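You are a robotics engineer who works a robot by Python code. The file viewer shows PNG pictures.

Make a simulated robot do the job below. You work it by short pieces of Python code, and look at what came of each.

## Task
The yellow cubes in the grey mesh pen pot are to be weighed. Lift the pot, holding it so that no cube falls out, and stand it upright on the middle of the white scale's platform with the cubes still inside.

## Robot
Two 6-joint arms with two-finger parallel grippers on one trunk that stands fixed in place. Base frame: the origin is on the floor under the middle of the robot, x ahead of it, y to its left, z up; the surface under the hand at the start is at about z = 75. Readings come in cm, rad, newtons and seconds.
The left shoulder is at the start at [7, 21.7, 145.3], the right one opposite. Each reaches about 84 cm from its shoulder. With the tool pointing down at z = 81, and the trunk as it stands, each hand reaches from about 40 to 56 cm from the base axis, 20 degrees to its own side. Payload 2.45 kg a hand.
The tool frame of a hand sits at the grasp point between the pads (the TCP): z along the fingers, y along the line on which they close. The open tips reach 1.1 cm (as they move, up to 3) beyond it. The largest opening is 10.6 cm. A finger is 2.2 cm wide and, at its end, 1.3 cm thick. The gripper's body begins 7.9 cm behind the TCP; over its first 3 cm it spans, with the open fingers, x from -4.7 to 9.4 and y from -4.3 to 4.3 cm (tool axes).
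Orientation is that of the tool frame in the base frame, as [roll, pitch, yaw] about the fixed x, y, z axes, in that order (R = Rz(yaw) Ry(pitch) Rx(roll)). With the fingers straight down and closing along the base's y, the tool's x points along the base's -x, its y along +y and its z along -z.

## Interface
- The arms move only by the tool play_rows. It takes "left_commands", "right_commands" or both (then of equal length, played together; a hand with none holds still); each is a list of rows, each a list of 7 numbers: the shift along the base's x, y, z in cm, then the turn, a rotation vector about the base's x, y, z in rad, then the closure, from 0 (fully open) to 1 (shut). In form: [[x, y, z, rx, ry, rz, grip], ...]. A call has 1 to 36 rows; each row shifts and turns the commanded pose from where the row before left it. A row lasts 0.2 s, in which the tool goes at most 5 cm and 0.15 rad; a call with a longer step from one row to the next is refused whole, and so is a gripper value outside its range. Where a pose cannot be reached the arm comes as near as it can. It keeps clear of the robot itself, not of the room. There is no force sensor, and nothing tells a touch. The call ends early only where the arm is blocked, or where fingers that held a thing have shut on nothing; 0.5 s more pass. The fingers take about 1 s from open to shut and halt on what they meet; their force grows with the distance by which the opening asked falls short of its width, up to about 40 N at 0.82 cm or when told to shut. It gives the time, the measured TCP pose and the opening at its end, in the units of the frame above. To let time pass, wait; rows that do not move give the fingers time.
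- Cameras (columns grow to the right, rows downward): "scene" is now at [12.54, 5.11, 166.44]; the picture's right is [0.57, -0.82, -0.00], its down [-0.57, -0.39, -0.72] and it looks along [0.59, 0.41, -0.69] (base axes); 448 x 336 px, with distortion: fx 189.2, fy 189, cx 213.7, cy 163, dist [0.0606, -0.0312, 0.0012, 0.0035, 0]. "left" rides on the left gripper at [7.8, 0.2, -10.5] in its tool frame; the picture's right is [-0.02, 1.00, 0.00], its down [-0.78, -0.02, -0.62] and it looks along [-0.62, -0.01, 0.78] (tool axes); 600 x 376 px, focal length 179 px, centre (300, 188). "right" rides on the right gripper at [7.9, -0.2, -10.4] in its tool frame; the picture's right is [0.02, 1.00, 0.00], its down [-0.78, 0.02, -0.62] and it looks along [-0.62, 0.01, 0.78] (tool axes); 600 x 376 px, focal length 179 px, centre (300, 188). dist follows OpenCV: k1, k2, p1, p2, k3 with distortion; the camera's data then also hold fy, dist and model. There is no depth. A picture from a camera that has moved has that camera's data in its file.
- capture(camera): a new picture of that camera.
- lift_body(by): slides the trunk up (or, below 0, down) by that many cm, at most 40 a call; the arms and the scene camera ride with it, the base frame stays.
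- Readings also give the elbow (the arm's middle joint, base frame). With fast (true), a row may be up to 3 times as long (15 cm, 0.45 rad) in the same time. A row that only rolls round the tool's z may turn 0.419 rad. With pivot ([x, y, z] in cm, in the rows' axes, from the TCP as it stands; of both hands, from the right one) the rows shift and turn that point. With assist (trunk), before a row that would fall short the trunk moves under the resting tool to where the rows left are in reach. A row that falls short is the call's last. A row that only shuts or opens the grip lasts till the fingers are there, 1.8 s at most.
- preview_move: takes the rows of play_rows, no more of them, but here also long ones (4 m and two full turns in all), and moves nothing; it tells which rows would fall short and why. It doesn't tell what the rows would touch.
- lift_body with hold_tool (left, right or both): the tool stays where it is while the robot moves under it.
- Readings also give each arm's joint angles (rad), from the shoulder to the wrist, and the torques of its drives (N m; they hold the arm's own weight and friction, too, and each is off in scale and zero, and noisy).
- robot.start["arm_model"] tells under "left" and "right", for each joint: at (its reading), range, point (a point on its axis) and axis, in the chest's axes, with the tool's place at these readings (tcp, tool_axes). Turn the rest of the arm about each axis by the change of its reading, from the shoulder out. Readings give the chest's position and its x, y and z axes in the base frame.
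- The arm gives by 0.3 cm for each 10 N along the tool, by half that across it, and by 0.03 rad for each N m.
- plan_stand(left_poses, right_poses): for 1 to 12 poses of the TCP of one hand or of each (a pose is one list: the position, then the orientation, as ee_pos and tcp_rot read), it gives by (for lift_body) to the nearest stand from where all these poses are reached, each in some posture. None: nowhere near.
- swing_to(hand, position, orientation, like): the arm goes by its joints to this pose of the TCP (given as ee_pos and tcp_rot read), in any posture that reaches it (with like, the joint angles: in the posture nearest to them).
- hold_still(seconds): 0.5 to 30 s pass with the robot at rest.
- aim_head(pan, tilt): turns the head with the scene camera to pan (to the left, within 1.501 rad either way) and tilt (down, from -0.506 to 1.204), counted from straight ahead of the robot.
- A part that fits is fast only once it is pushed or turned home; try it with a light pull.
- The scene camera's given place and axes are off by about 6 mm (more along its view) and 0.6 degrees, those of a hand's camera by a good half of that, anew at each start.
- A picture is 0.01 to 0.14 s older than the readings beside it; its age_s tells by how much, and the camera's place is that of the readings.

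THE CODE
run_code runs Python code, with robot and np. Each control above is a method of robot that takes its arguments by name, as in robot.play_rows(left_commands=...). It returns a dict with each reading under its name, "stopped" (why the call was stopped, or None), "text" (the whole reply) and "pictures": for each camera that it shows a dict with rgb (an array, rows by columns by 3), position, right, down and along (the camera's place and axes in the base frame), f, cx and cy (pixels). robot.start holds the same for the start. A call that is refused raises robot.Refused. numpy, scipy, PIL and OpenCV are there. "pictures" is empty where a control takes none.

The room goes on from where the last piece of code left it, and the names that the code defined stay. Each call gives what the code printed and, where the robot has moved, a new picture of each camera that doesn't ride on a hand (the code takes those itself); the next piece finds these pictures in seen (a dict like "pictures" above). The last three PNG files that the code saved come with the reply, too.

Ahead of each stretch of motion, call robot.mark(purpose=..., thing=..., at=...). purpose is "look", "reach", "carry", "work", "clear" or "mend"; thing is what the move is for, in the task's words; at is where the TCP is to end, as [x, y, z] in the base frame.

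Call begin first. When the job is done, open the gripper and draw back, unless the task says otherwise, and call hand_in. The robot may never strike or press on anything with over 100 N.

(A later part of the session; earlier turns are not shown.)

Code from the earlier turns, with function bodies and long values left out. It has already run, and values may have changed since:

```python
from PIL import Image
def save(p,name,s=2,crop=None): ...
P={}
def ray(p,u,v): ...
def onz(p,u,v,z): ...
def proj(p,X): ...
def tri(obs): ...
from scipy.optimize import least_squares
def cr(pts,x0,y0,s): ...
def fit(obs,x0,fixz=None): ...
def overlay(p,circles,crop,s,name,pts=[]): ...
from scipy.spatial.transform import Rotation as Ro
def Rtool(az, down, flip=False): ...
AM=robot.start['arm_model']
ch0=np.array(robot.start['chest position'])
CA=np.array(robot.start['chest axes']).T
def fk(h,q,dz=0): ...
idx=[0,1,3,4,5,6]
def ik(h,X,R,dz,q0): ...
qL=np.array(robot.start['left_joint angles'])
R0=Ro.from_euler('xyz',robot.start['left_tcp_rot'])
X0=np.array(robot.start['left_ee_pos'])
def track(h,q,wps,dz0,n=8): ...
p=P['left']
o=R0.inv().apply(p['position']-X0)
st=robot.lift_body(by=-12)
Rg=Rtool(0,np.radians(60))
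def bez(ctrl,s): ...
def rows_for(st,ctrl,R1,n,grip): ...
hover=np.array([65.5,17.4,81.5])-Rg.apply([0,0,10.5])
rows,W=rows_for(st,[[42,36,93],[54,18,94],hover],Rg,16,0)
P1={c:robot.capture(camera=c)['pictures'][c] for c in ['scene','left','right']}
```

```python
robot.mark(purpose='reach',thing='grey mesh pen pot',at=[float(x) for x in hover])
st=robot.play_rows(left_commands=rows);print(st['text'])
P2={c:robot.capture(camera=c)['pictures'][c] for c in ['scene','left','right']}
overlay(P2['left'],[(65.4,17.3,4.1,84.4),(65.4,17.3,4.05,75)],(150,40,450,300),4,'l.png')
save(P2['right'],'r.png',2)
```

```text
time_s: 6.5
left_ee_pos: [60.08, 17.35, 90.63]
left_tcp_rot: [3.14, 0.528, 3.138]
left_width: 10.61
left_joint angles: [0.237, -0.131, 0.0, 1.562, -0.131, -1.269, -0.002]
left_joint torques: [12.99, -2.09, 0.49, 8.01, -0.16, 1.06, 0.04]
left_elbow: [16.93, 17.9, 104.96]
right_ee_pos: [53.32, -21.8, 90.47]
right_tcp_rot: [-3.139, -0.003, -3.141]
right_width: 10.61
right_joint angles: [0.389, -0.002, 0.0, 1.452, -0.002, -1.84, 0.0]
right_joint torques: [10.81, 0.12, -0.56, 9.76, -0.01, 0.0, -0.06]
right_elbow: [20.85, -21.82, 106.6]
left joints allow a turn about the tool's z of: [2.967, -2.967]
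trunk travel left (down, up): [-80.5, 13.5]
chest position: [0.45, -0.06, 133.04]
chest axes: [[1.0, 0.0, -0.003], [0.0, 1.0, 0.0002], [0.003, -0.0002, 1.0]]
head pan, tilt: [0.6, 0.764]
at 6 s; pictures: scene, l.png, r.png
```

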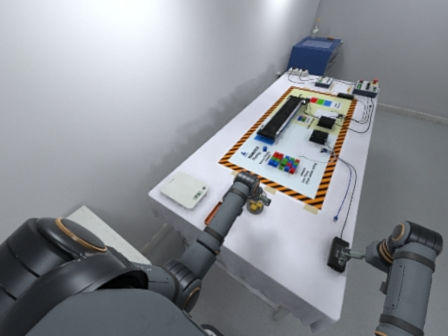

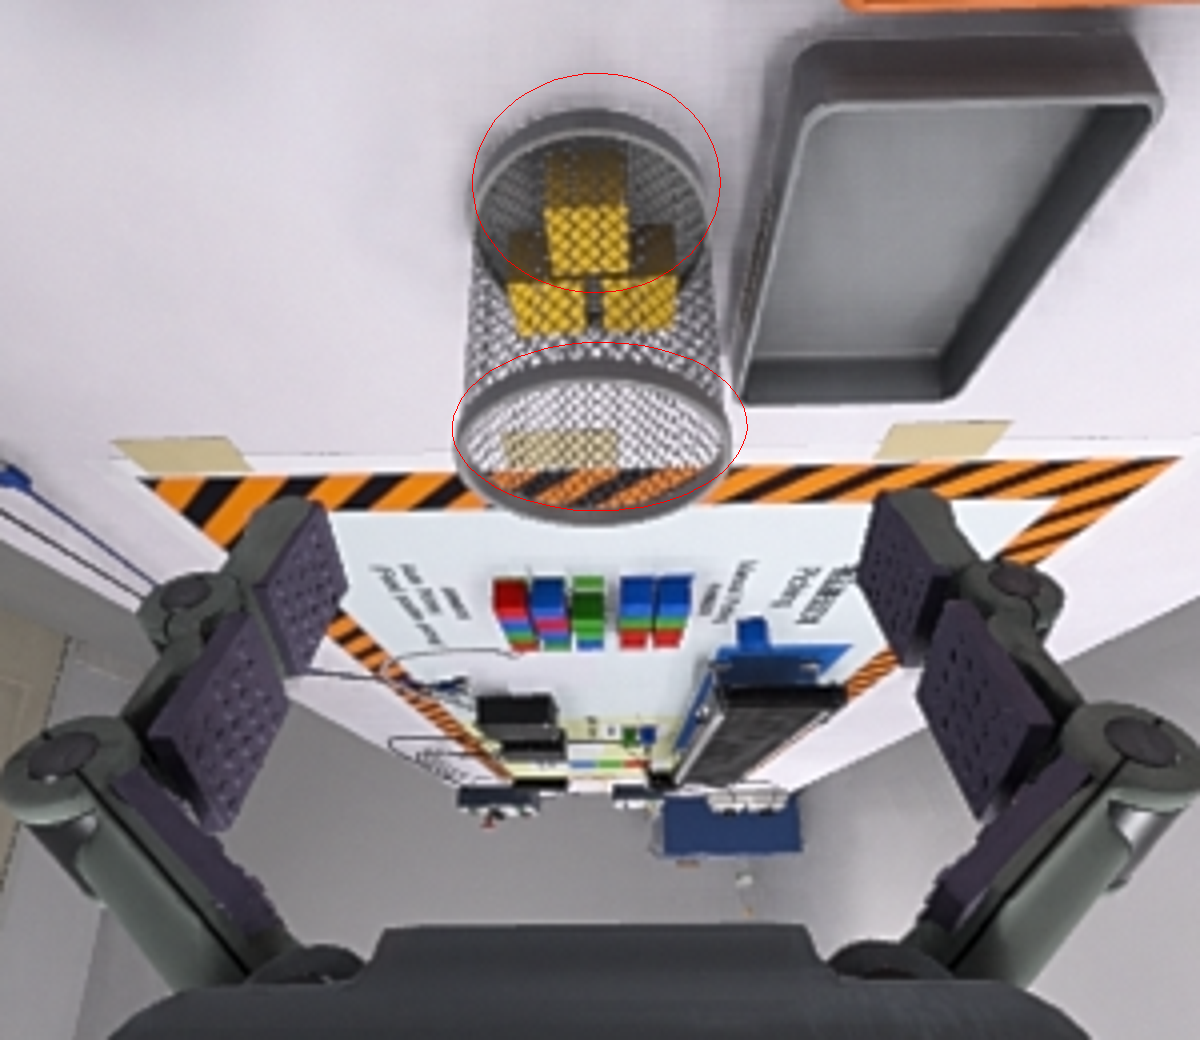

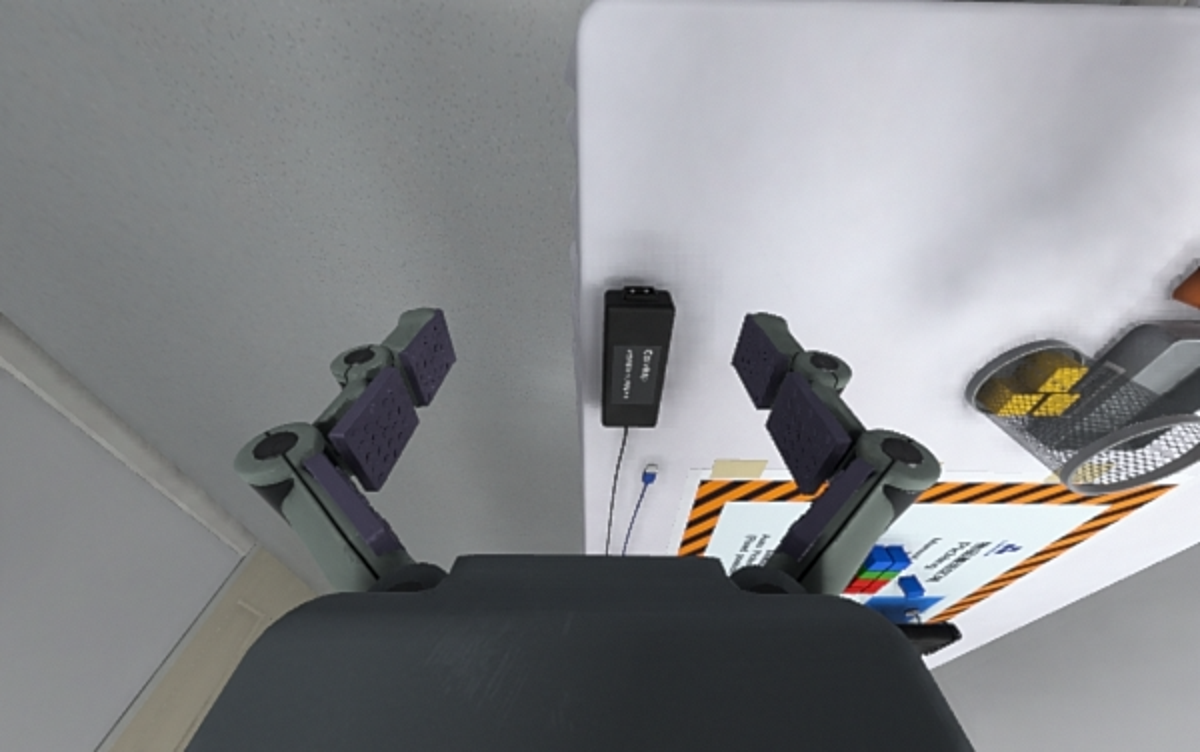

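```python
rimL=cr([(455,450),(475,410),(530,380),(595,374),(660,382),(715,412),(733,450),(715,487),(660,518),(595,527),(530,518),(475,490)],150,40,4)
botL=cr([(595,108),(540,120),(495,155),(474,205),(650,120),(693,157),(712,205)],150,40,4)
for z in (74.5,75,75.5): print(z,fit([(P2['left'],botL)],[65,18,4],z))
for z in (83.5,84,84.4,85): print(z,fit([(P2['left'],rimL)],[65,18,4],z))
print('rim centre',tri([(P1['left'],288/2,588/2),(P2['left'],150+594/4,40+461/4)]))
print('mat corner',tri([(P['left'],604/2,494/2),(P2['left'],150+1182/4,40+457/4)]))
print('btn',tri([(P['left'],250+235/8,140+540/8),(P1['left'],549/2,492/2)]))
print('spot',tri([(P['left'],250+455/8,140+280/8),(P1['left'],617/2,424/2)]))
print('tray corner',tri([(P['left'],492/2,476/2),(P2['left'],150+955/4,40+402/4)]))
print([onz(P2['left'],u,v,78.2).round(1) for u,v in cr([(803,115),(738,398),(1163,100)],150,40,4)])
save(P2['left'],'l.png',9,(250,55,350,180))
save(P1['left'],'l1.png',12,(110,240,195,315))
```

```text
74.5 (array([66.82, 17.16,  4.13]), array([ 0.02, -0.01, -0.03,  0.02,  0.03, -0.04,  0.01]))
75 (array([66.38, 17.17,  4.04]), array([ 0.02, -0.01, -0.03,  0.02,  0.03, -0.04,  0.01]))
75.5 (array([65.94, 17.17,  3.94]), array([ 0.02, -0.01, -0.03,  0.02,  0.03, -0.03,  0.01]))
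83.5 (array([67.98, 17.07,  4.44]), array([-0.05,  0.01,  0.1 , -0.01,  0.02, -0.03, -0.05, -0.04,  0.07,
        0.06, -0.02, -0.05]))
84 (array([67.17, 17.09,  4.26]), array([-0.05,  0.01,  0.09, -0.01,  0.01, -0.03, -0.04, -0.04,  0.07,
        0.05, -0.02, -0.05]))
84.4 (array([66.53, 17.11,  4.12]), array([-0.04,  0.01,  0.09, -0.01,  0.01, -0.03, -0.04, -0.04,  0.07,
        0.05, -0.02, -0.05]))
85 (array([65.55, 17.13,  3.9 ]), array([-0.04,  0.  ,  0.08, -0.01,  0.01, -0.03, -0.04, -0.03,  0.06,
        0.05, -0.02, -0.04]))
rim centre (array([66.18385844, 17.03067957, 84.15314933]), [array([-0. ,  1.7]), array([-0.7, -2.6])])
mat corner (array([82.69319094, 49.14347691, 74.53806268]), [array([0. , 0.7]), array([ 0.2, -1. ])])
btn (array([60.87139658, 43.40019999, 76.48448423]), [array([0.1, 0. ]), array([-0.1, -0. ])])
spot (array([50.40094407, 50.73800012, 76.61058642]), [array([-0.1,  0. ]), array([ 0.2, -0. ])])
tray corner (array([73.11749487, 31.99850013, 77.45356738]), [array([-0. ,  0.8]), array([ 0.2, -1.5])])
[array([60.5, 22.6, 78.2]), array([71.9, 22.7, 78.2]), array([60.3, 31.4, 78.2])]
at 6 s; pictures: l.png, l1.png
```

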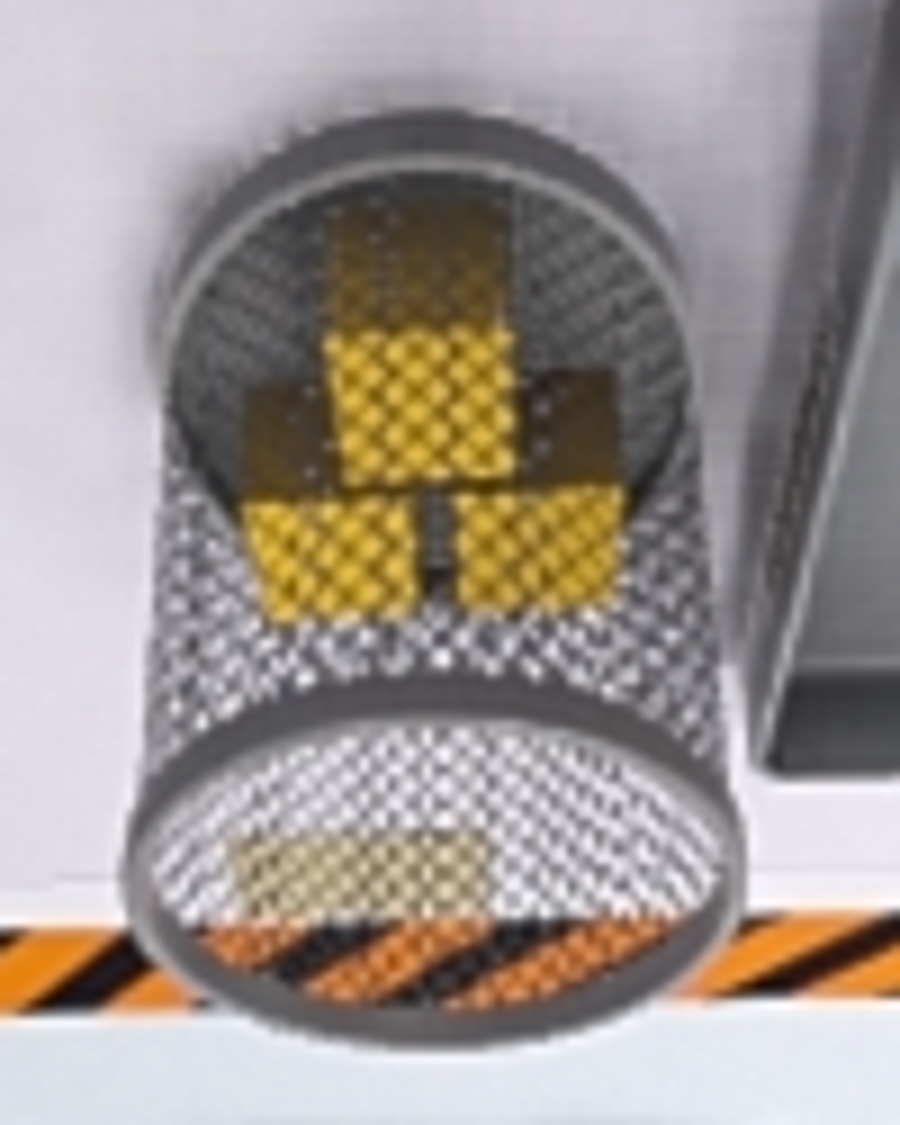

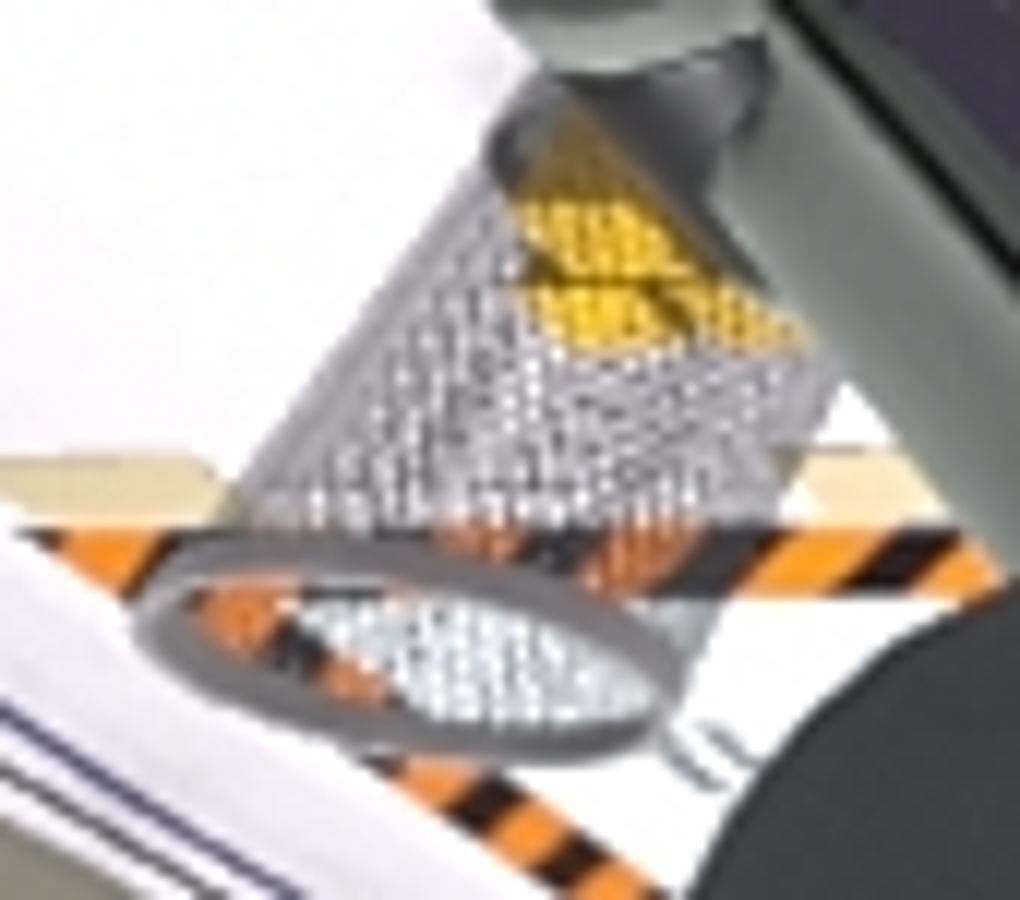

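```python
Rn=Ro.from_euler('xyz',st['left_tcp_rot']);Xn=np.array(st['left_ee_pos'])
print((proj(P2['left'],Xn+Rn.apply([[-1.1,5.3,1.1],[-1.1,-5.3,1.1],[1.1,5.3,1.1],[1.1,-5.3,1.1]]))-[150,40])*4)
G=np.array([66.35,17.1,82.0])
rows,W=rows_for(st,[G],None,9,0)
pv=robot.preview_move(left_commands=rows)['text'];print(pv)
if 'every row' in pv:
    robot.mark(purpose='reach',thing='grey mesh pen pot',at=G.tolist())
    st=robot.play_rows(left_commands=rows);print(st['text'])
    P3={c:robot.capture(camera=c)['pictures'][c] for c in ['scene','left','right']}
    overlay(P3['left'],[(66.35,17.12,4.08,84.5),(66.35,17.12,4.05,75)],(150,40,450,300),4,'l.png')
    save(P3['right'],'r.png',6,(450,140,600,290))
```

```text
[[862.45781997 577.15355116]
 [342.93527058 585.88346892]
 [886.90536293 481.68508911]
 [314.18747133 492.36611728]]
every row is in reach
time_s: 8.9
left_ee_pos: [66.42, 17.38, 81.86]
left_tcp_rot: [3.14, 0.528, 3.138]
left_width: 10.61
left_joint angles: [0.501, -0.086, 0.0, 0.922, -0.108, -0.897, 0.063]
left_joint torques: [15.74, -0.73, 1.06, 7.6, -0.07, 1.05, 0.05]
left_elbow: [23.79, 19.19, 108.83]
right_ee_pos: [53.31, -21.79, 90.47]
right_tcp_rot: [-3.139, -0.003, -3.141]
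right_width: 10.61
right_joint angles: [0.387, -0.002, 0.0, 1.454, -0.002, -1.84, 0.0]
right_joint torques: [11.25, 0.72, -0.59, 9.35, -0.01, 0.01, -0.06]
right_elbow: [20.85, -21.82, 106.6]
left joints allow a turn about the tool's z of: [2.967, -2.793]
trunk travel left (down, up): [-80.5, 13.5]
chest position: [0.49, -0.06, 133.04]
chest axes: [[1.0, 0.0, -0.0033], [0.0, 1.0, 0.0001], [0.0033, -0.0001, 1.0]]
head pan, tilt: [0.6, 0.764]
at 9 s; pictures: scene, l.png, r.png
```

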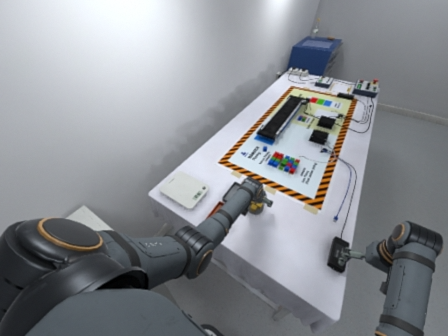

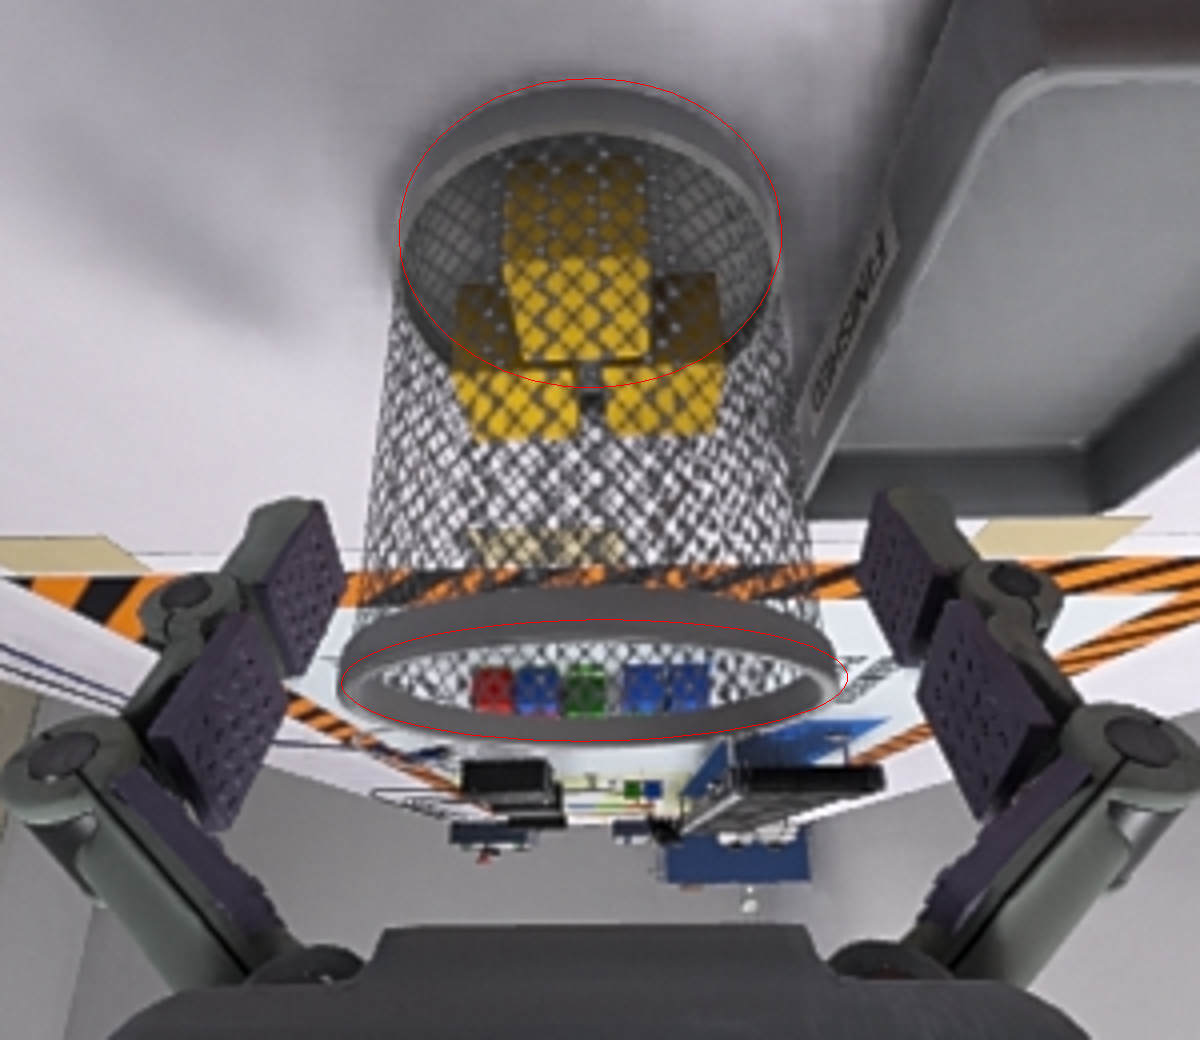

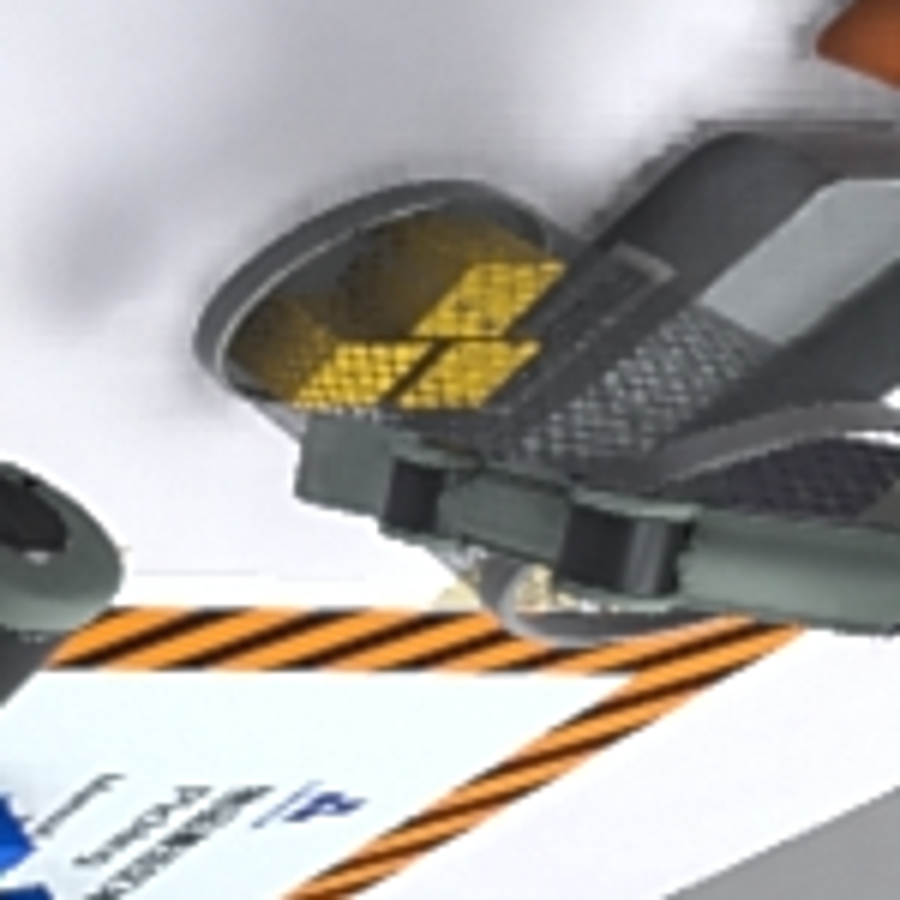

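```python
robot.mark(purpose='reach',thing='grey mesh pen pot',at=[66.4,17.15,81.9])
st=robot.play_rows(left_commands=[[0,-0.2,0,0,0,0,0.12],[0,0,0,0,0,0,0.30]]);print(st['text'])
stG=st
P4={c:robot.capture(camera=c)['pictures'][c] for c in ['scene','left','right']}
overlay(P4['left'],[(66.45,17.12,4.05,84.5),(66.45,17.12,4.05,75)],(150,40,450,300),4,'l.png')
save(P4['right'],'r.png',6,(450,140,600,290))
```

```text
time_s: 10.0
left_ee_pos: [66.54, 16.95, 82.09]
left_tcp_rot: [3.14, 0.528, 3.138]
left_width: 7.91
left_joint angles: [0.501, -0.091, 0.0, 0.92, -0.117, -0.895, 0.068]
left_joint torques: [15.45, -2.02, 0.83, 6.48, 0.17, 0.53, 0.07]
left_elbow: [23.86, 18.82, 108.57]
right_ee_pos: [53.32, -21.79, 90.47]
right_tcp_rot: [-3.139, -0.003, -3.141]
right_width: 10.61
right_joint angles: [0.387, 0.0, 0.0, 1.454, -0.002, -1.84, 0.0]
right_joint torques: [10.85, 0.23, -0.74, 9.58, -0.04, 0.05, -0.06]
right_elbow: [20.85, -21.82, 106.6]
left joints allow a turn about the tool's z of: [2.967, -2.793]
trunk travel left (down, up): [-80.5, 13.5]
chest position: [0.49, -0.06, 133.04]
chest axes: [[1.0, 0.0, -0.0033], [0.0, 1.0, 0.0001], [0.0033, -0.0001, 1.0]]
head pan, tilt: [0.6, 0.764]
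at 10 s; pictures: scene, l.png, r.png
```

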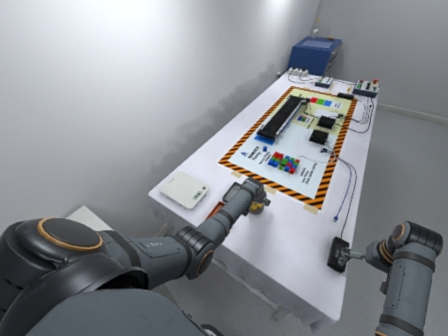

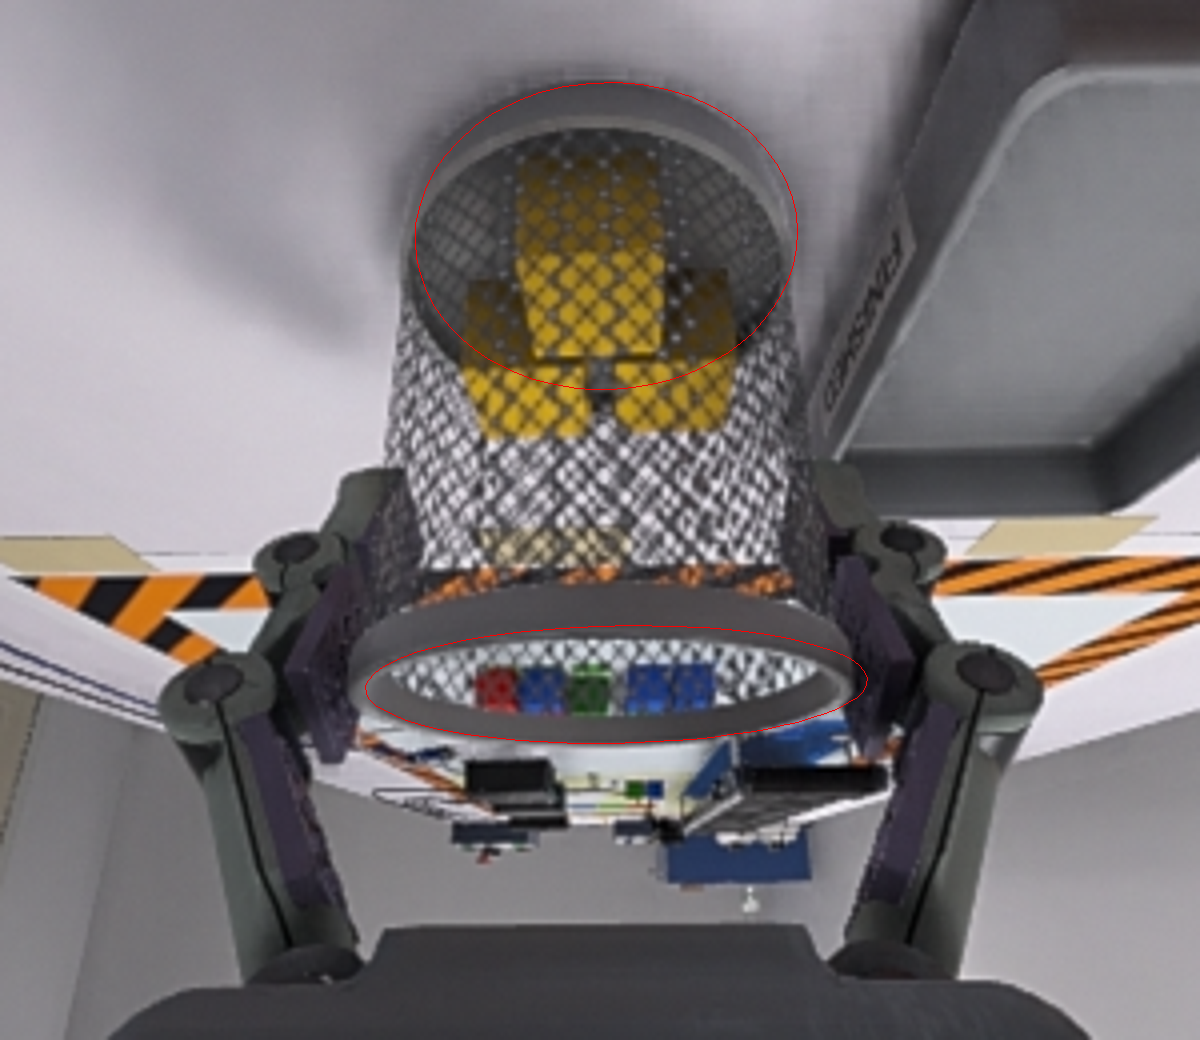

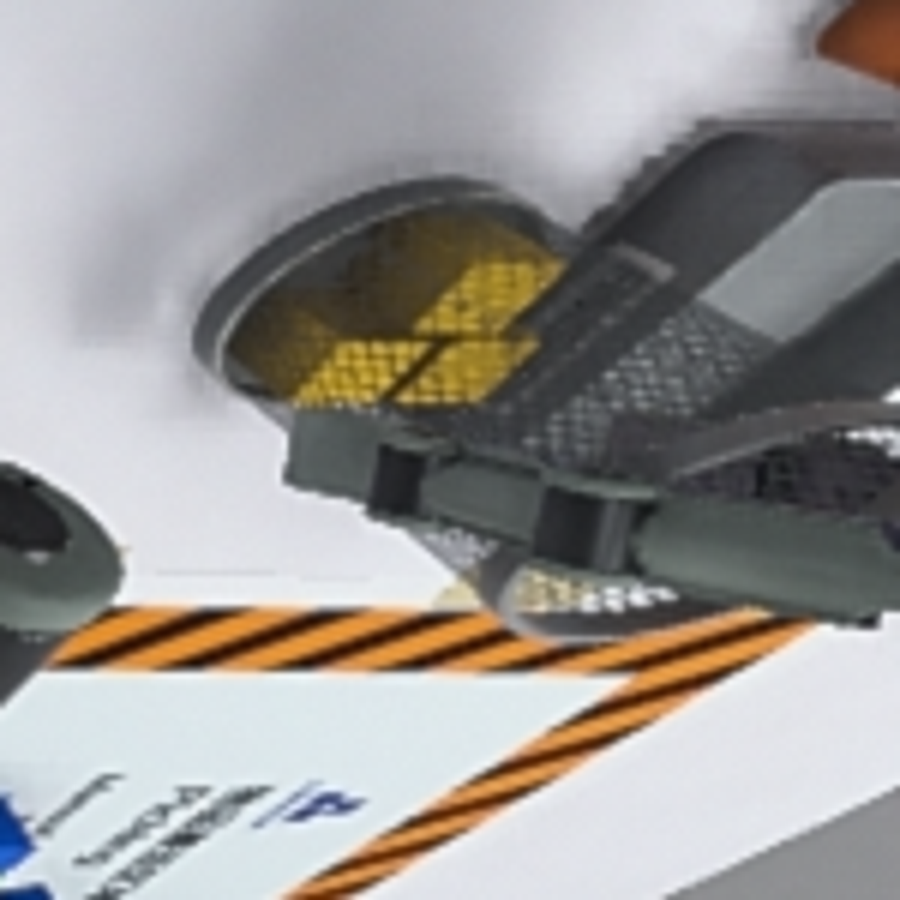

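```python
X=np.array(st['left_ee_pos']);T=np.array([55.1,52.0,87.3])
rows,W=rows_for(st,[X+[0,0,7],X+[0,0,10],X+[0,0,11],[57,46,91],[55.1,52,91],T],None,24,0.30)
print(W.round(1))
pv=robot.preview_move(left_commands=rows)['text'];print(pv)
ok=all(w[2]-X[2]>4.5 for w in W if w[1]>17.8)
if 'every row' in pv and ok:
    robot.mark(purpose='carry',thing='grey mesh pen pot with the yellow cubes',at=T.tolist())
    st=robot.play_rows(left_commands=rows);print(st['text'])
    P5={c:robot.capture(camera=c)['pictures'][c] for c in ['scene','left']}
    save(P5['left'],'l.png',3,(100,0,500,300))
    save(P5['scene'],'s.png',8,(130,140,280,250))
```

```text
[[66.5 17.  82.1]
 [66.5 17.  82.3]
 [66.5 17.  83. ]
 [66.5 17.  84. ]
 [66.5 17.  85.4]
 [66.5 17.1 87.1]
 [66.3 17.8 89. ]
 [65.7 19.4 90.3]
 [65.  21.6 91. ]
 [64.2 24.  91.3]
 [63.4 26.6 91.5]
 [62.5 29.2 91.6]
 [61.7 31.9 91.5]
 [60.8 34.5 91.4]
 [59.9 37.2 91.3]
 [59.1 39.7 91.1]
 [58.3 42.1 90.9]
 [57.6 44.4 90.6]
 [56.9 46.5 90.3]
 [56.3 48.4 89.9]
 [55.8 49.9 89.5]
 [55.4 51.1 88.9]
 [55.2 51.8 88.2]
 [55.1 52.  87.5]
 [55.1 52.  87.3]]
every row is in reach
time_s: 15.8
left_ee_pos: [55.11, 51.98, 87.22]
left_tcp_rot: [3.14, 0.528, 3.138]
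left_width: 7.91
left_joint angles: [0.171, 0.745, 0.0, 1.187, 0.895, -0.949, -0.321]
left_joint torques: [12.18, 11.08, 0.78, 6.38, 0.17, 1.08, 0.1]
left_elbow: [13.62, 41.66, 112.13]
right_ee_pos: [53.14, -21.59, 90.67]
right_tcp_rot: [-3.139, -0.003, -3.141]
right_width: 10.61
right_joint angles: [0.389, 0.0, 0.0, 1.452, -0.002, -1.84, 0.0]
right_joint torques: [10.97, 0.1, -0.67, 9.71, -0.04, 0.02, -0.08]
right_elbow: [21.1, -21.68, 106.6]
left joints allow a turn about the tool's z of: [2.618, -3.316]
trunk travel left (down, up): [-80.5, 13.5]
chest position: [0.36, 0.14, 133.21]
chest axes: [[1.0, 0.0, -0.003], [0.0, 1.0, -0.0013], [0.003, 0.0013, 1.0]]
head pan, tilt: [0.6, 0.764]
at 16 s; pictures: scene, l.png, s.png
```

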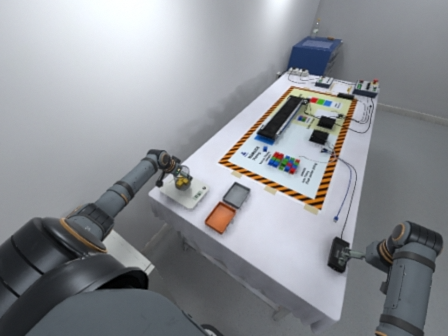

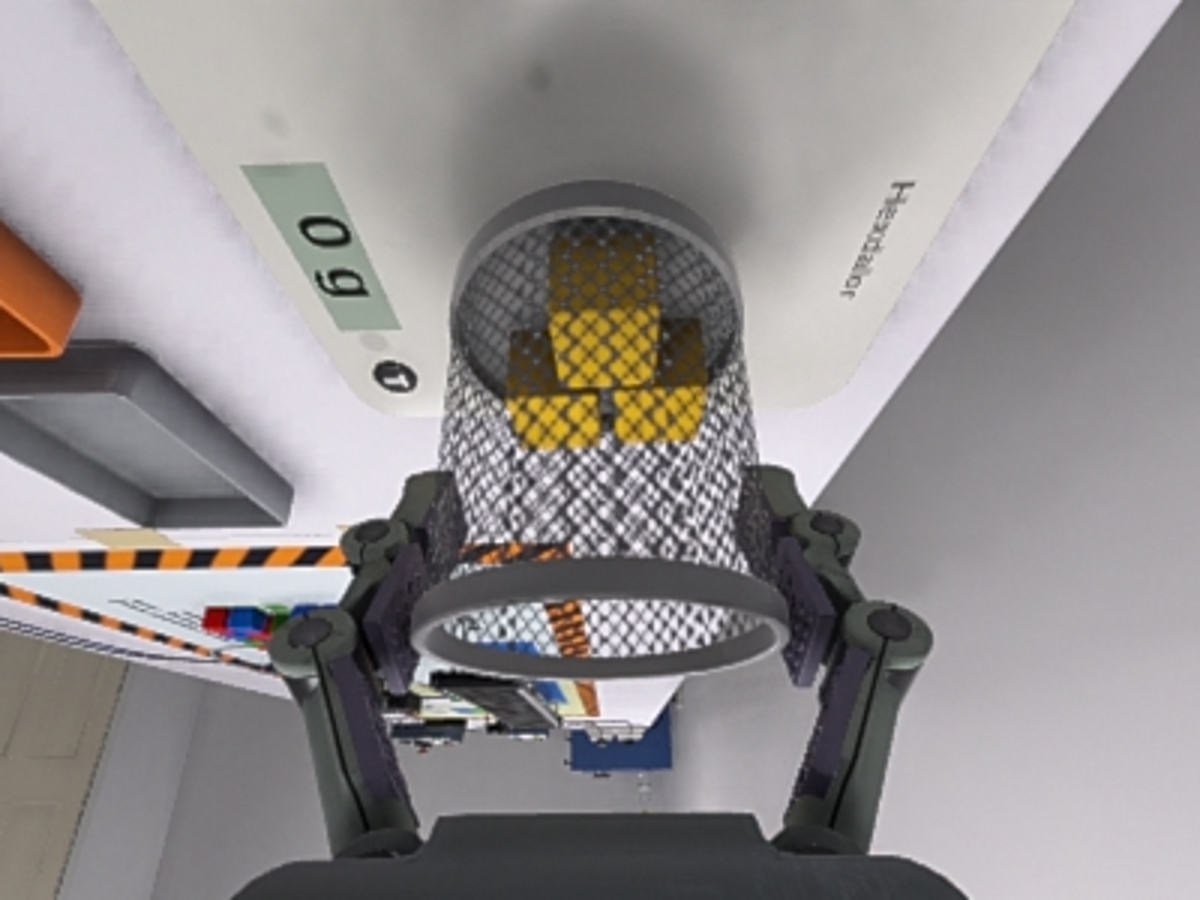

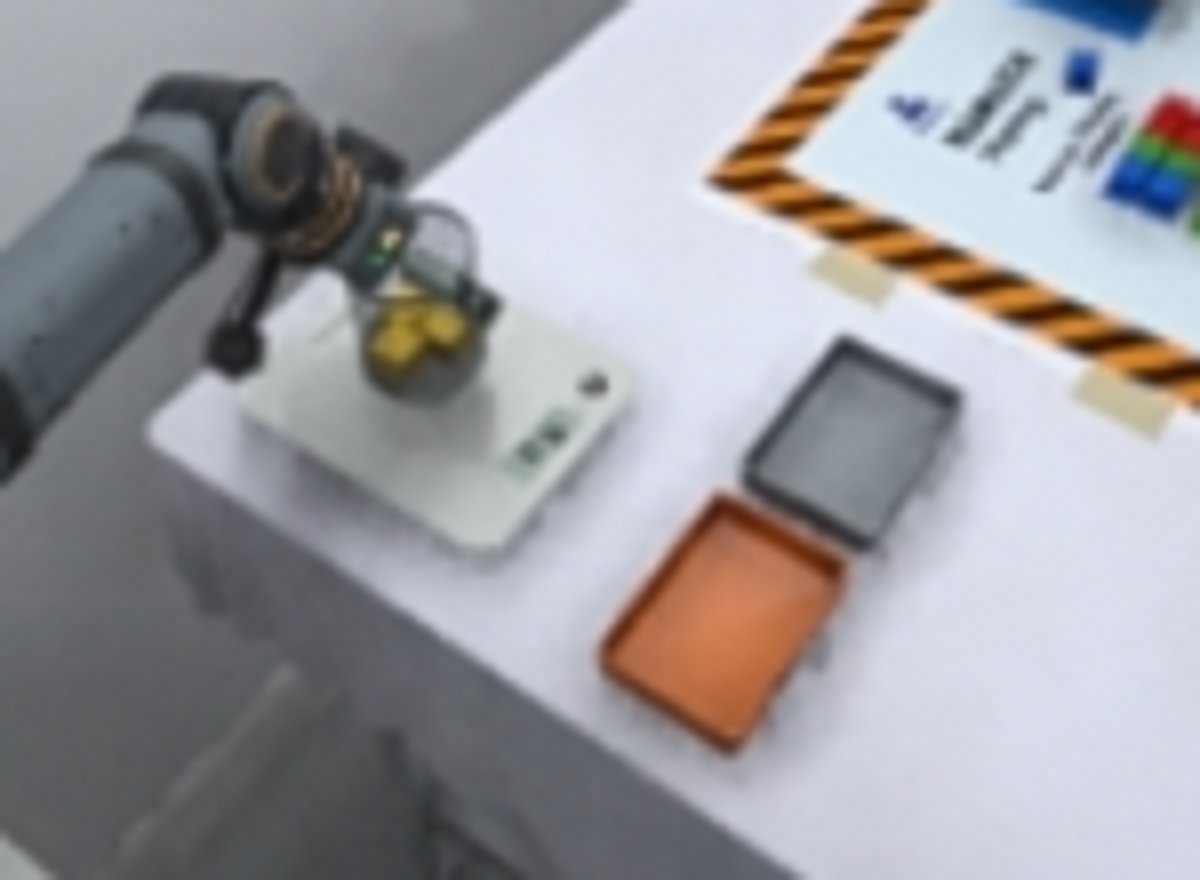

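```python
L5=P5['left']
def q5(a,b): return (L5,100+a/3,b/3)
print('btn',tri([(P['left'],250+235/8,140+540/8),(P1['left'],549/2,492/2),q5(395,377)]))
print('spot',tri([(P['left'],250+455/8,140+280/8),(P1['left'],617/2,424/2),q5(538,78)]))
print('disp1',tri([(P['left'],250+169/8,140+337/8),q5(240,165)]))
print('disp2',tri([(P['left'],250+247/8,140+336/8),q5(325,162)]))
print('disp3',tri([(P['left'],250+265/8,140+479/8),q5(402,329)]))
print('mat corner',tri([(P['left'],604/2,494/2),q5(566,543)]))
for z in (76.5,76.8,77.1):
    print(z,[onz(*q5(a,b),z).round(1) for a,b in [(92,0),(355,392),(1075,0),(848,385),(420,417),(780,408),(240,165),(338,330),(903,183),(847,298)]])
    c=np.array([onz(P['left'],u,v,z) for u,v in cr([(110,176),(890,163),(800,590),(180,590)],250,140,8)]);print(c.mean(0))
# pot's foot as seen at the hover and at the grasp
print('foot',tri([(P2['left'],250+432/9,55+110/9),(P3['left'],150+588/4,40+84/4)]))
```

```text
btn (array([60.96038225, 43.38582355, 76.59663929]), [array([0. , 0.5]), array([-0.1,  0.7]), array([-0.1, -2.4])])
spot (array([51.26642747, 50.71180519, 75.71028076]), [array([-0.4,  0.9]), array([-0.2, -0.2]), array([ 1.4, -2.9])])
disp1 (array([52.71964265, 42.10099598, 76.3258157 ]), [array([-0.2,  0.9]), array([-0.3, -3. ])])
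disp2 (array([52.82784651, 44.43222629, 76.16666499]), [array([-0.2,  0.8]), array([ 0.1, -2.7])])
disp3 (array([57.99172485, 44.72676351, 77.02830845]), [array([0.2, 1. ]), array([-0.9, -2.6])])
mat corner (array([78.78134033, 49.17761145, 76.8460922 ]), [array([-0., -0.]), array([0.1, 0. ])])
76.5 [array([49.4, 41. , 76.5]), array([62.4, 41.1, 76.5]), array([49.9, 62.8, 76.5]), array([62.7, 63. , 76.5]), array([64.3, 43.3, 76.5]), array([64.2, 60.4, 76.5]), array([52.9, 42.1, 76.5]), array([58.8, 42. , 76.5]), array([53.9, 61. , 76.5]), array([58. , 61. , 76.5])]
[55.15590132 51.99124415 76.5       ]
76.8 [array([49.3, 41.3, 76.8]), array([62. , 41.3, 76.8]), array([49.8, 62.6, 76.8]), array([62.3, 62.8, 76.8]), array([63.9, 43.5, 76.8]), array([63.8, 60.3, 76.8]), array([52.7, 42.3, 76.8]), array([58.5, 42.2, 76.8]), array([53.7, 60.8, 76.8]), array([57.7, 60.8, 76.8])]
[54.91093977 51.97145314 76.8       ]
77.1 [array([49.1, 41.5, 77.1]), array([61.7, 41.5, 77.1]), array([49.7, 62.4, 77.1]), array([62. , 62.6, 77.1]), array([63.5, 43.7, 77.1]), array([63.4, 60.1, 77.1]), array([52.5, 42.5, 77.1]), array([58.3, 42.4, 77.1]), array([53.5, 60.7, 77.1]), array([57.4, 60.7, 77.1])]
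[54.66597822 51.95166213 77.1       ]
foot (array([63.17394765, 17.20209987, 73.80012793]), [array([-0.2,  0.1]), array([ 0.4, -0. ])])
at 16 s; pictures: none, as the robot has not moved
```

```python
for s_ in (stG,st): 
    x,r,_=fk('left',np.array(s_['left_joint angles']),-12);print(x.round(2),Ro.from_matrix(r).as_euler('xyz').round(3))
for Q in (P2,P3,P4,P5): print(Q['left']['position'],Q['left']['along'])
def grid(p,crop,s,name):
    im=np.array(Image.fromarray(p['rgb']).crop(crop).resize(((crop[2]-crop[0])*s,(crop[3]-crop[1])*s),Image.BICUBIC))
    Image.fromarray(im).save(name)
grid(L5,(0,0,320,260),4,'a.png')
grid(P['left'],(130,145,370,285),5,'b.png')
grid(P4['left'],(90,110,600,280),3,'c.png')
```

```text
[66.22 17.03 82.25] [3.14  0.529 3.138]
[54.84 51.96 87.59] [3.138 0.528 3.137]
[48.05 17.55 95.81] [ 0.93   -0.0161 -0.3674]
[54.37 17.41 87.27] [ 0.9302 -0.0147 -0.3667]
[54.43 17.08 87.21] [ 0.9303 -0.0148 -0.3664]
[43.11 52.14 92.5 ] [ 0.931  -0.014  -0.3648]
at 16 s; pictures: a.png, b.png, c.png
```

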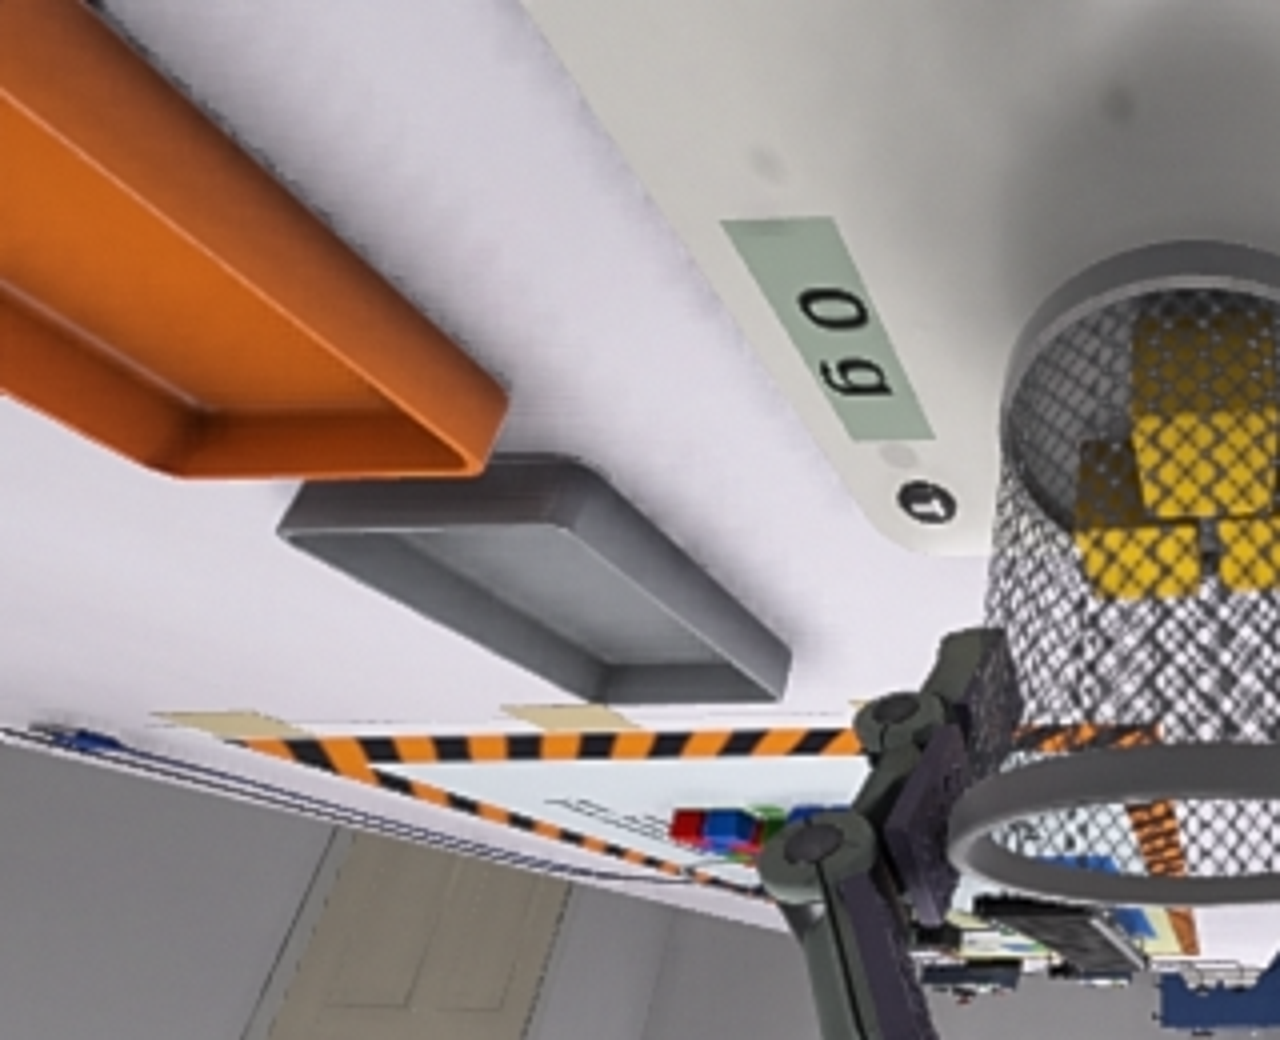

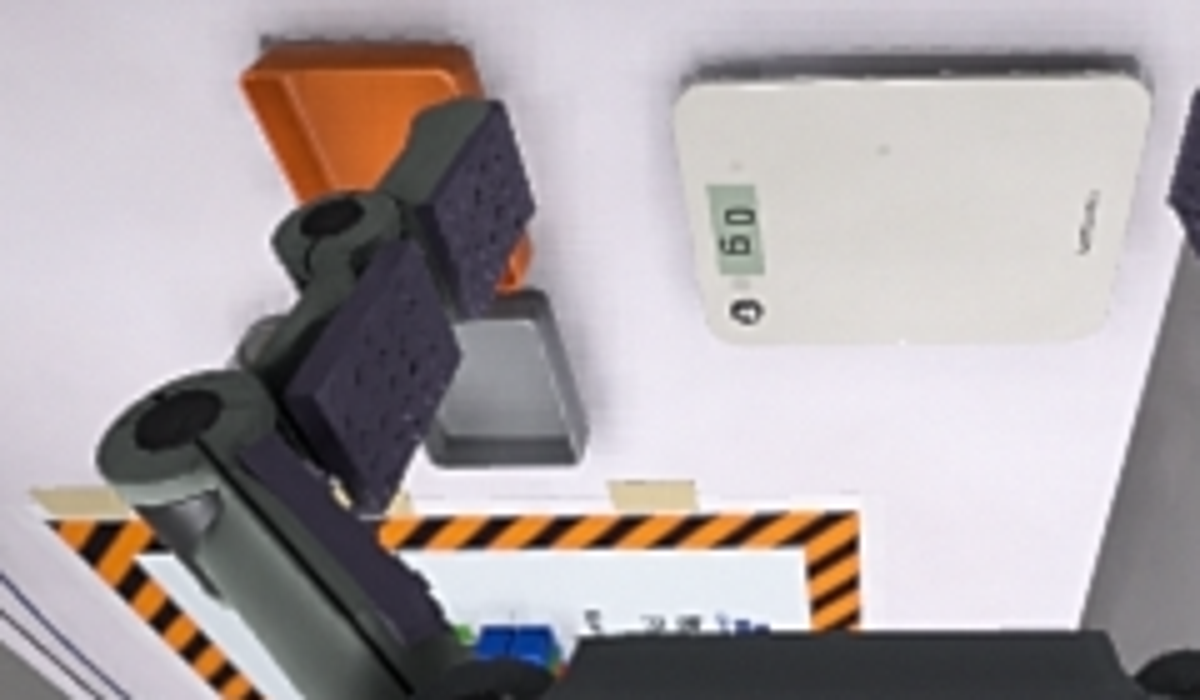

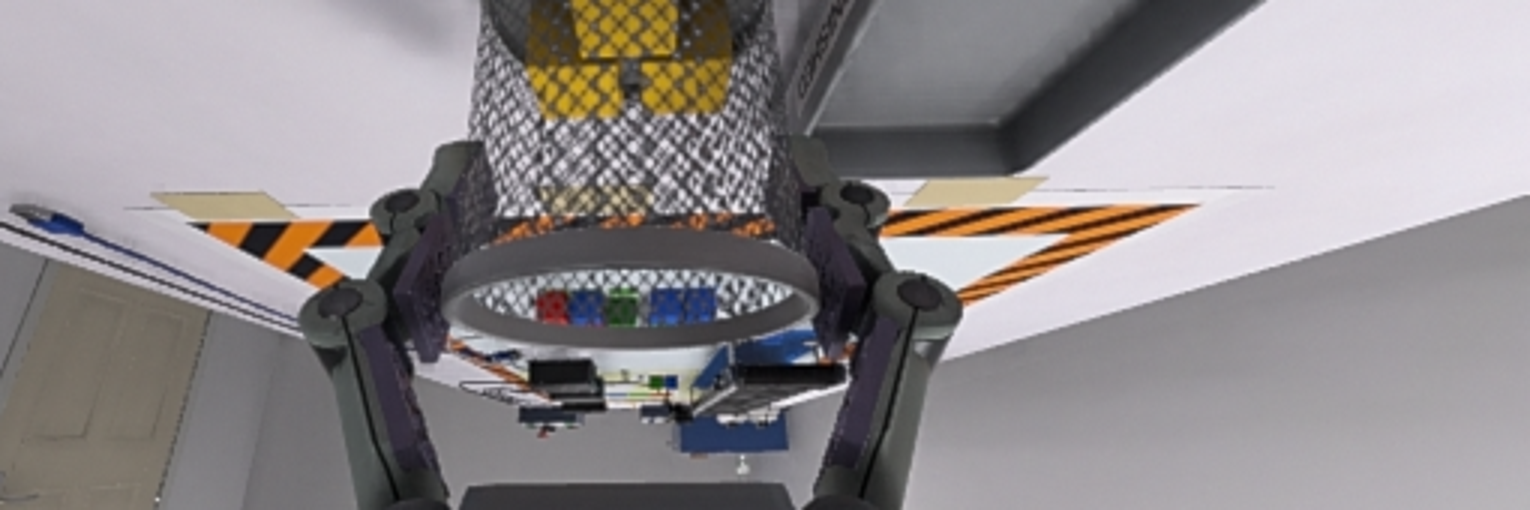

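```python
cams=[P['left'],P1['left'],P2['left'],P4['left'],L5]
b=lambda a,c:(0,130+a/5,145+c/5); b8=lambda a,c:(0,250+a/8,140+c/8)
o1=lambda a,c:(1,a/2,c/2); o2=lambda a,c:(2,150+a/4,40+c/4); o4=lambda a,c:(3,90+a/3,110+c/3); o5=lambda a,c:(4,a/4,c/4); o53=lambda a,c:(4,100+a/3,c/3)
F=[(0,[b(859,511),o2(1182,457),o4(1203,204),o5(1158,727)]),
(0,[b(46,520),o2(138,479),o4(188,223),o5(228,740)]),
(0,[b(30,489),o2(110,440),o4(150,193),o5(152,712),o1(211,556)]),
(0,[o2(228,436),o4(265,191),o5(260,710)]),
(0,[b(695,480),o2(1014,420),o4(1049,176)]),
(0,[b(608,481),o2(890,423),o4(929,179),o5(848,700)]),
(0,[o2(502,432),o5(500,705)]),(0,[o2(617,429),o5(605,704)]),
(0,[b(805,548),o2(1022,499),o4(1070,234)]),
(1,[b8(235,540),o1(549,492),o5(927,503)]),
(1,[b8(455,280),o1(617,424),o5(1118,104)]),
(1,[b8(169,337),o1(526,438),o5(720,220)]),
(1,[b8(247,336),o1(552,438),o5(833,216)]),
(1,[b8(265,479),o1(557,477),o5(936,438)]),
(1,[b8(194,479),o5(852,440)]),
(1,[b8(220,305),o5(767,162)]),
(1,[b8(782,397),o53(874,243),o1(721,455)])]
def ba(q):
    zs=q[:2];rc=q[2:5];tc=q[5:8];e=q[8:38].reshape(5,6);xy=q[38:].reshape(-1,2)
    cs=[]
    for c,ei in zip(cams,e):
        M=np.stack([c['right'],c['down'],c['along']],1);M2=M@Ro.from_rotvec(rc+ei[:3]).as_matrix()
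        cs.append(dict(c,position=c['position']+M@tc+ei[3:],right=M2[:,0],down=M2[:,1],along=M2[:,2]))
    ba.cs=cs
    r=[(proj(cs[k],np.r_[w,zs[pl]])[0]-[u,v])/0.4 for (pl,ob),w in zip(F,xy) for k,u,v in ob]
    return np.r_[np.ravel(r),rc/0.006,tc/0.3,e[:,:3].ravel()/0.004,e[:,3:].ravel()/0.15]
q0=np.r_[75,77,np.zeros(36),np.ravel([onz(cams[ob[0][0]],*ob[0][1:],75+2*pl)[:2] for pl,ob in F])]
r=least_squares(ba,q0);cov=np.linalg.inv(r.jac.T@r.jac)
print(r.x[:8].round(3),r.x[8:38].reshape(5,6).round(3),r.cost,np.sqrt(cov[0,0]+cov[1,1]-2*cov[0,1]))
ba(r.x);cs=ba.cs;zt,zp=r.x[:2]
print('drop needed',(cs[4]['position'][2]-zp)-(cs[3]['position'][2]-zt))
c=np.array([onz(cs[0],u,v,zp) for u,v in cr([(110,176),(890,163),(800,590),(180,590)],250,140,8)]);print(c.round(1),c.mean(0))
print('pot at grasp',fit([(cs[3],cr([(600,80),(500,108),(432,175),(408,240),(700,105),(765,165),(790,235)],150,40,4))],[66,17,4],zt),cs[3]['position'],cs[4]['position'])
```

```text
[ 7.4900e+01  7.6633e+01 -1.0000e-03 -1.0000e-03 -3.0000e-03 -3.0000e-03
  1.1900e-01 -2.0100e-01] [[-0.004 -0.002  0.001  0.016  0.011  0.011]
 [-0.001  0.001  0.001  0.088 -0.089  0.032]
 [-0.003  0.006  0.    -0.193 -0.15   0.11 ]
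 [ 0.001 -0.004 -0.     0.125  0.152 -0.04 ]
 [ 0.005 -0.001 -0.003 -0.037  0.077 -0.112]] 162.10980403845934 0.22137748134307425
drop needed 3.4843208579918894
[[47.1 41.1 76.6]
 [47.1 62.6 76.6]
 [64.1 62.7 76.6]
 [63.7 41.1 76.6]] [55.48160827 51.85827346 76.63311879]
pot at grasp (array([66.64, 17.03,  4.09]), array([ 0.06, -0.01, -0.08,  0.05,  0.02, -0.05,  0.01])) [54.41179355 17.23018123 87.35441812] [42.92954864 52.21487201 92.57171213]
at 16 s; pictures: none, as the robot has not moved
```

```python
X=np.array(st['left_ee_pos']);T=X+[0.25,-0.05,-3.4]
rows,W=rows_for(st,[T],None,7,0.30)
robot.mark(purpose='carry',thing='grey mesh pen pot with the yellow cubes',at=T.tolist())
st=robot.play_rows(left_commands=rows);print(st['text'])
P6={c:robot.capture(camera=c)['pictures'][c] for c in ['scene','left']}
save(P6['left'],'l.png',3,(100,0,500,300))
```

```text
time_s: 17.6
left_ee_pos: [55.3, 51.95, 83.96]
left_tcp_rot: [-3.141, 0.528, 3.138]
left_width: 7.91
left_joint angles: [0.22, 0.675, 0.0, 1.059, 0.873, -0.89, -0.408]
left_joint torques: [11.76, 11.11, 0.9, 6.54, 0.16, 1.1, 0.1]
left_elbow: [14.9, 40.31, 111.27]
right_ee_pos: [53.15, -21.59, 90.66]
right_tcp_rot: [-3.139, -0.003, -3.141]
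right_width: 10.61
right_joint angles: [0.389, 0.0, 0.0, 1.452, -0.002, -1.84, 0.0]
right_joint torques: [11.0, 0.14, -0.59, 9.59, -0.01, -0.02, -0.08]
right_elbow: [21.1, -21.68, 106.6]
left joints allow a turn about the tool's z of: [2.443, -3.316]
trunk travel left (down, up): [-80.5, 13.5]
chest position: [0.38, 0.13, 133.21]
chest axes: [[1.0, 0.0, -0.0032], [0.0, 1.0, -0.0013], [0.0032, 0.0013, 1.0]]
head pan, tilt: [0.6, 0.764]
at 18 s; pictures: scene, l.png
```

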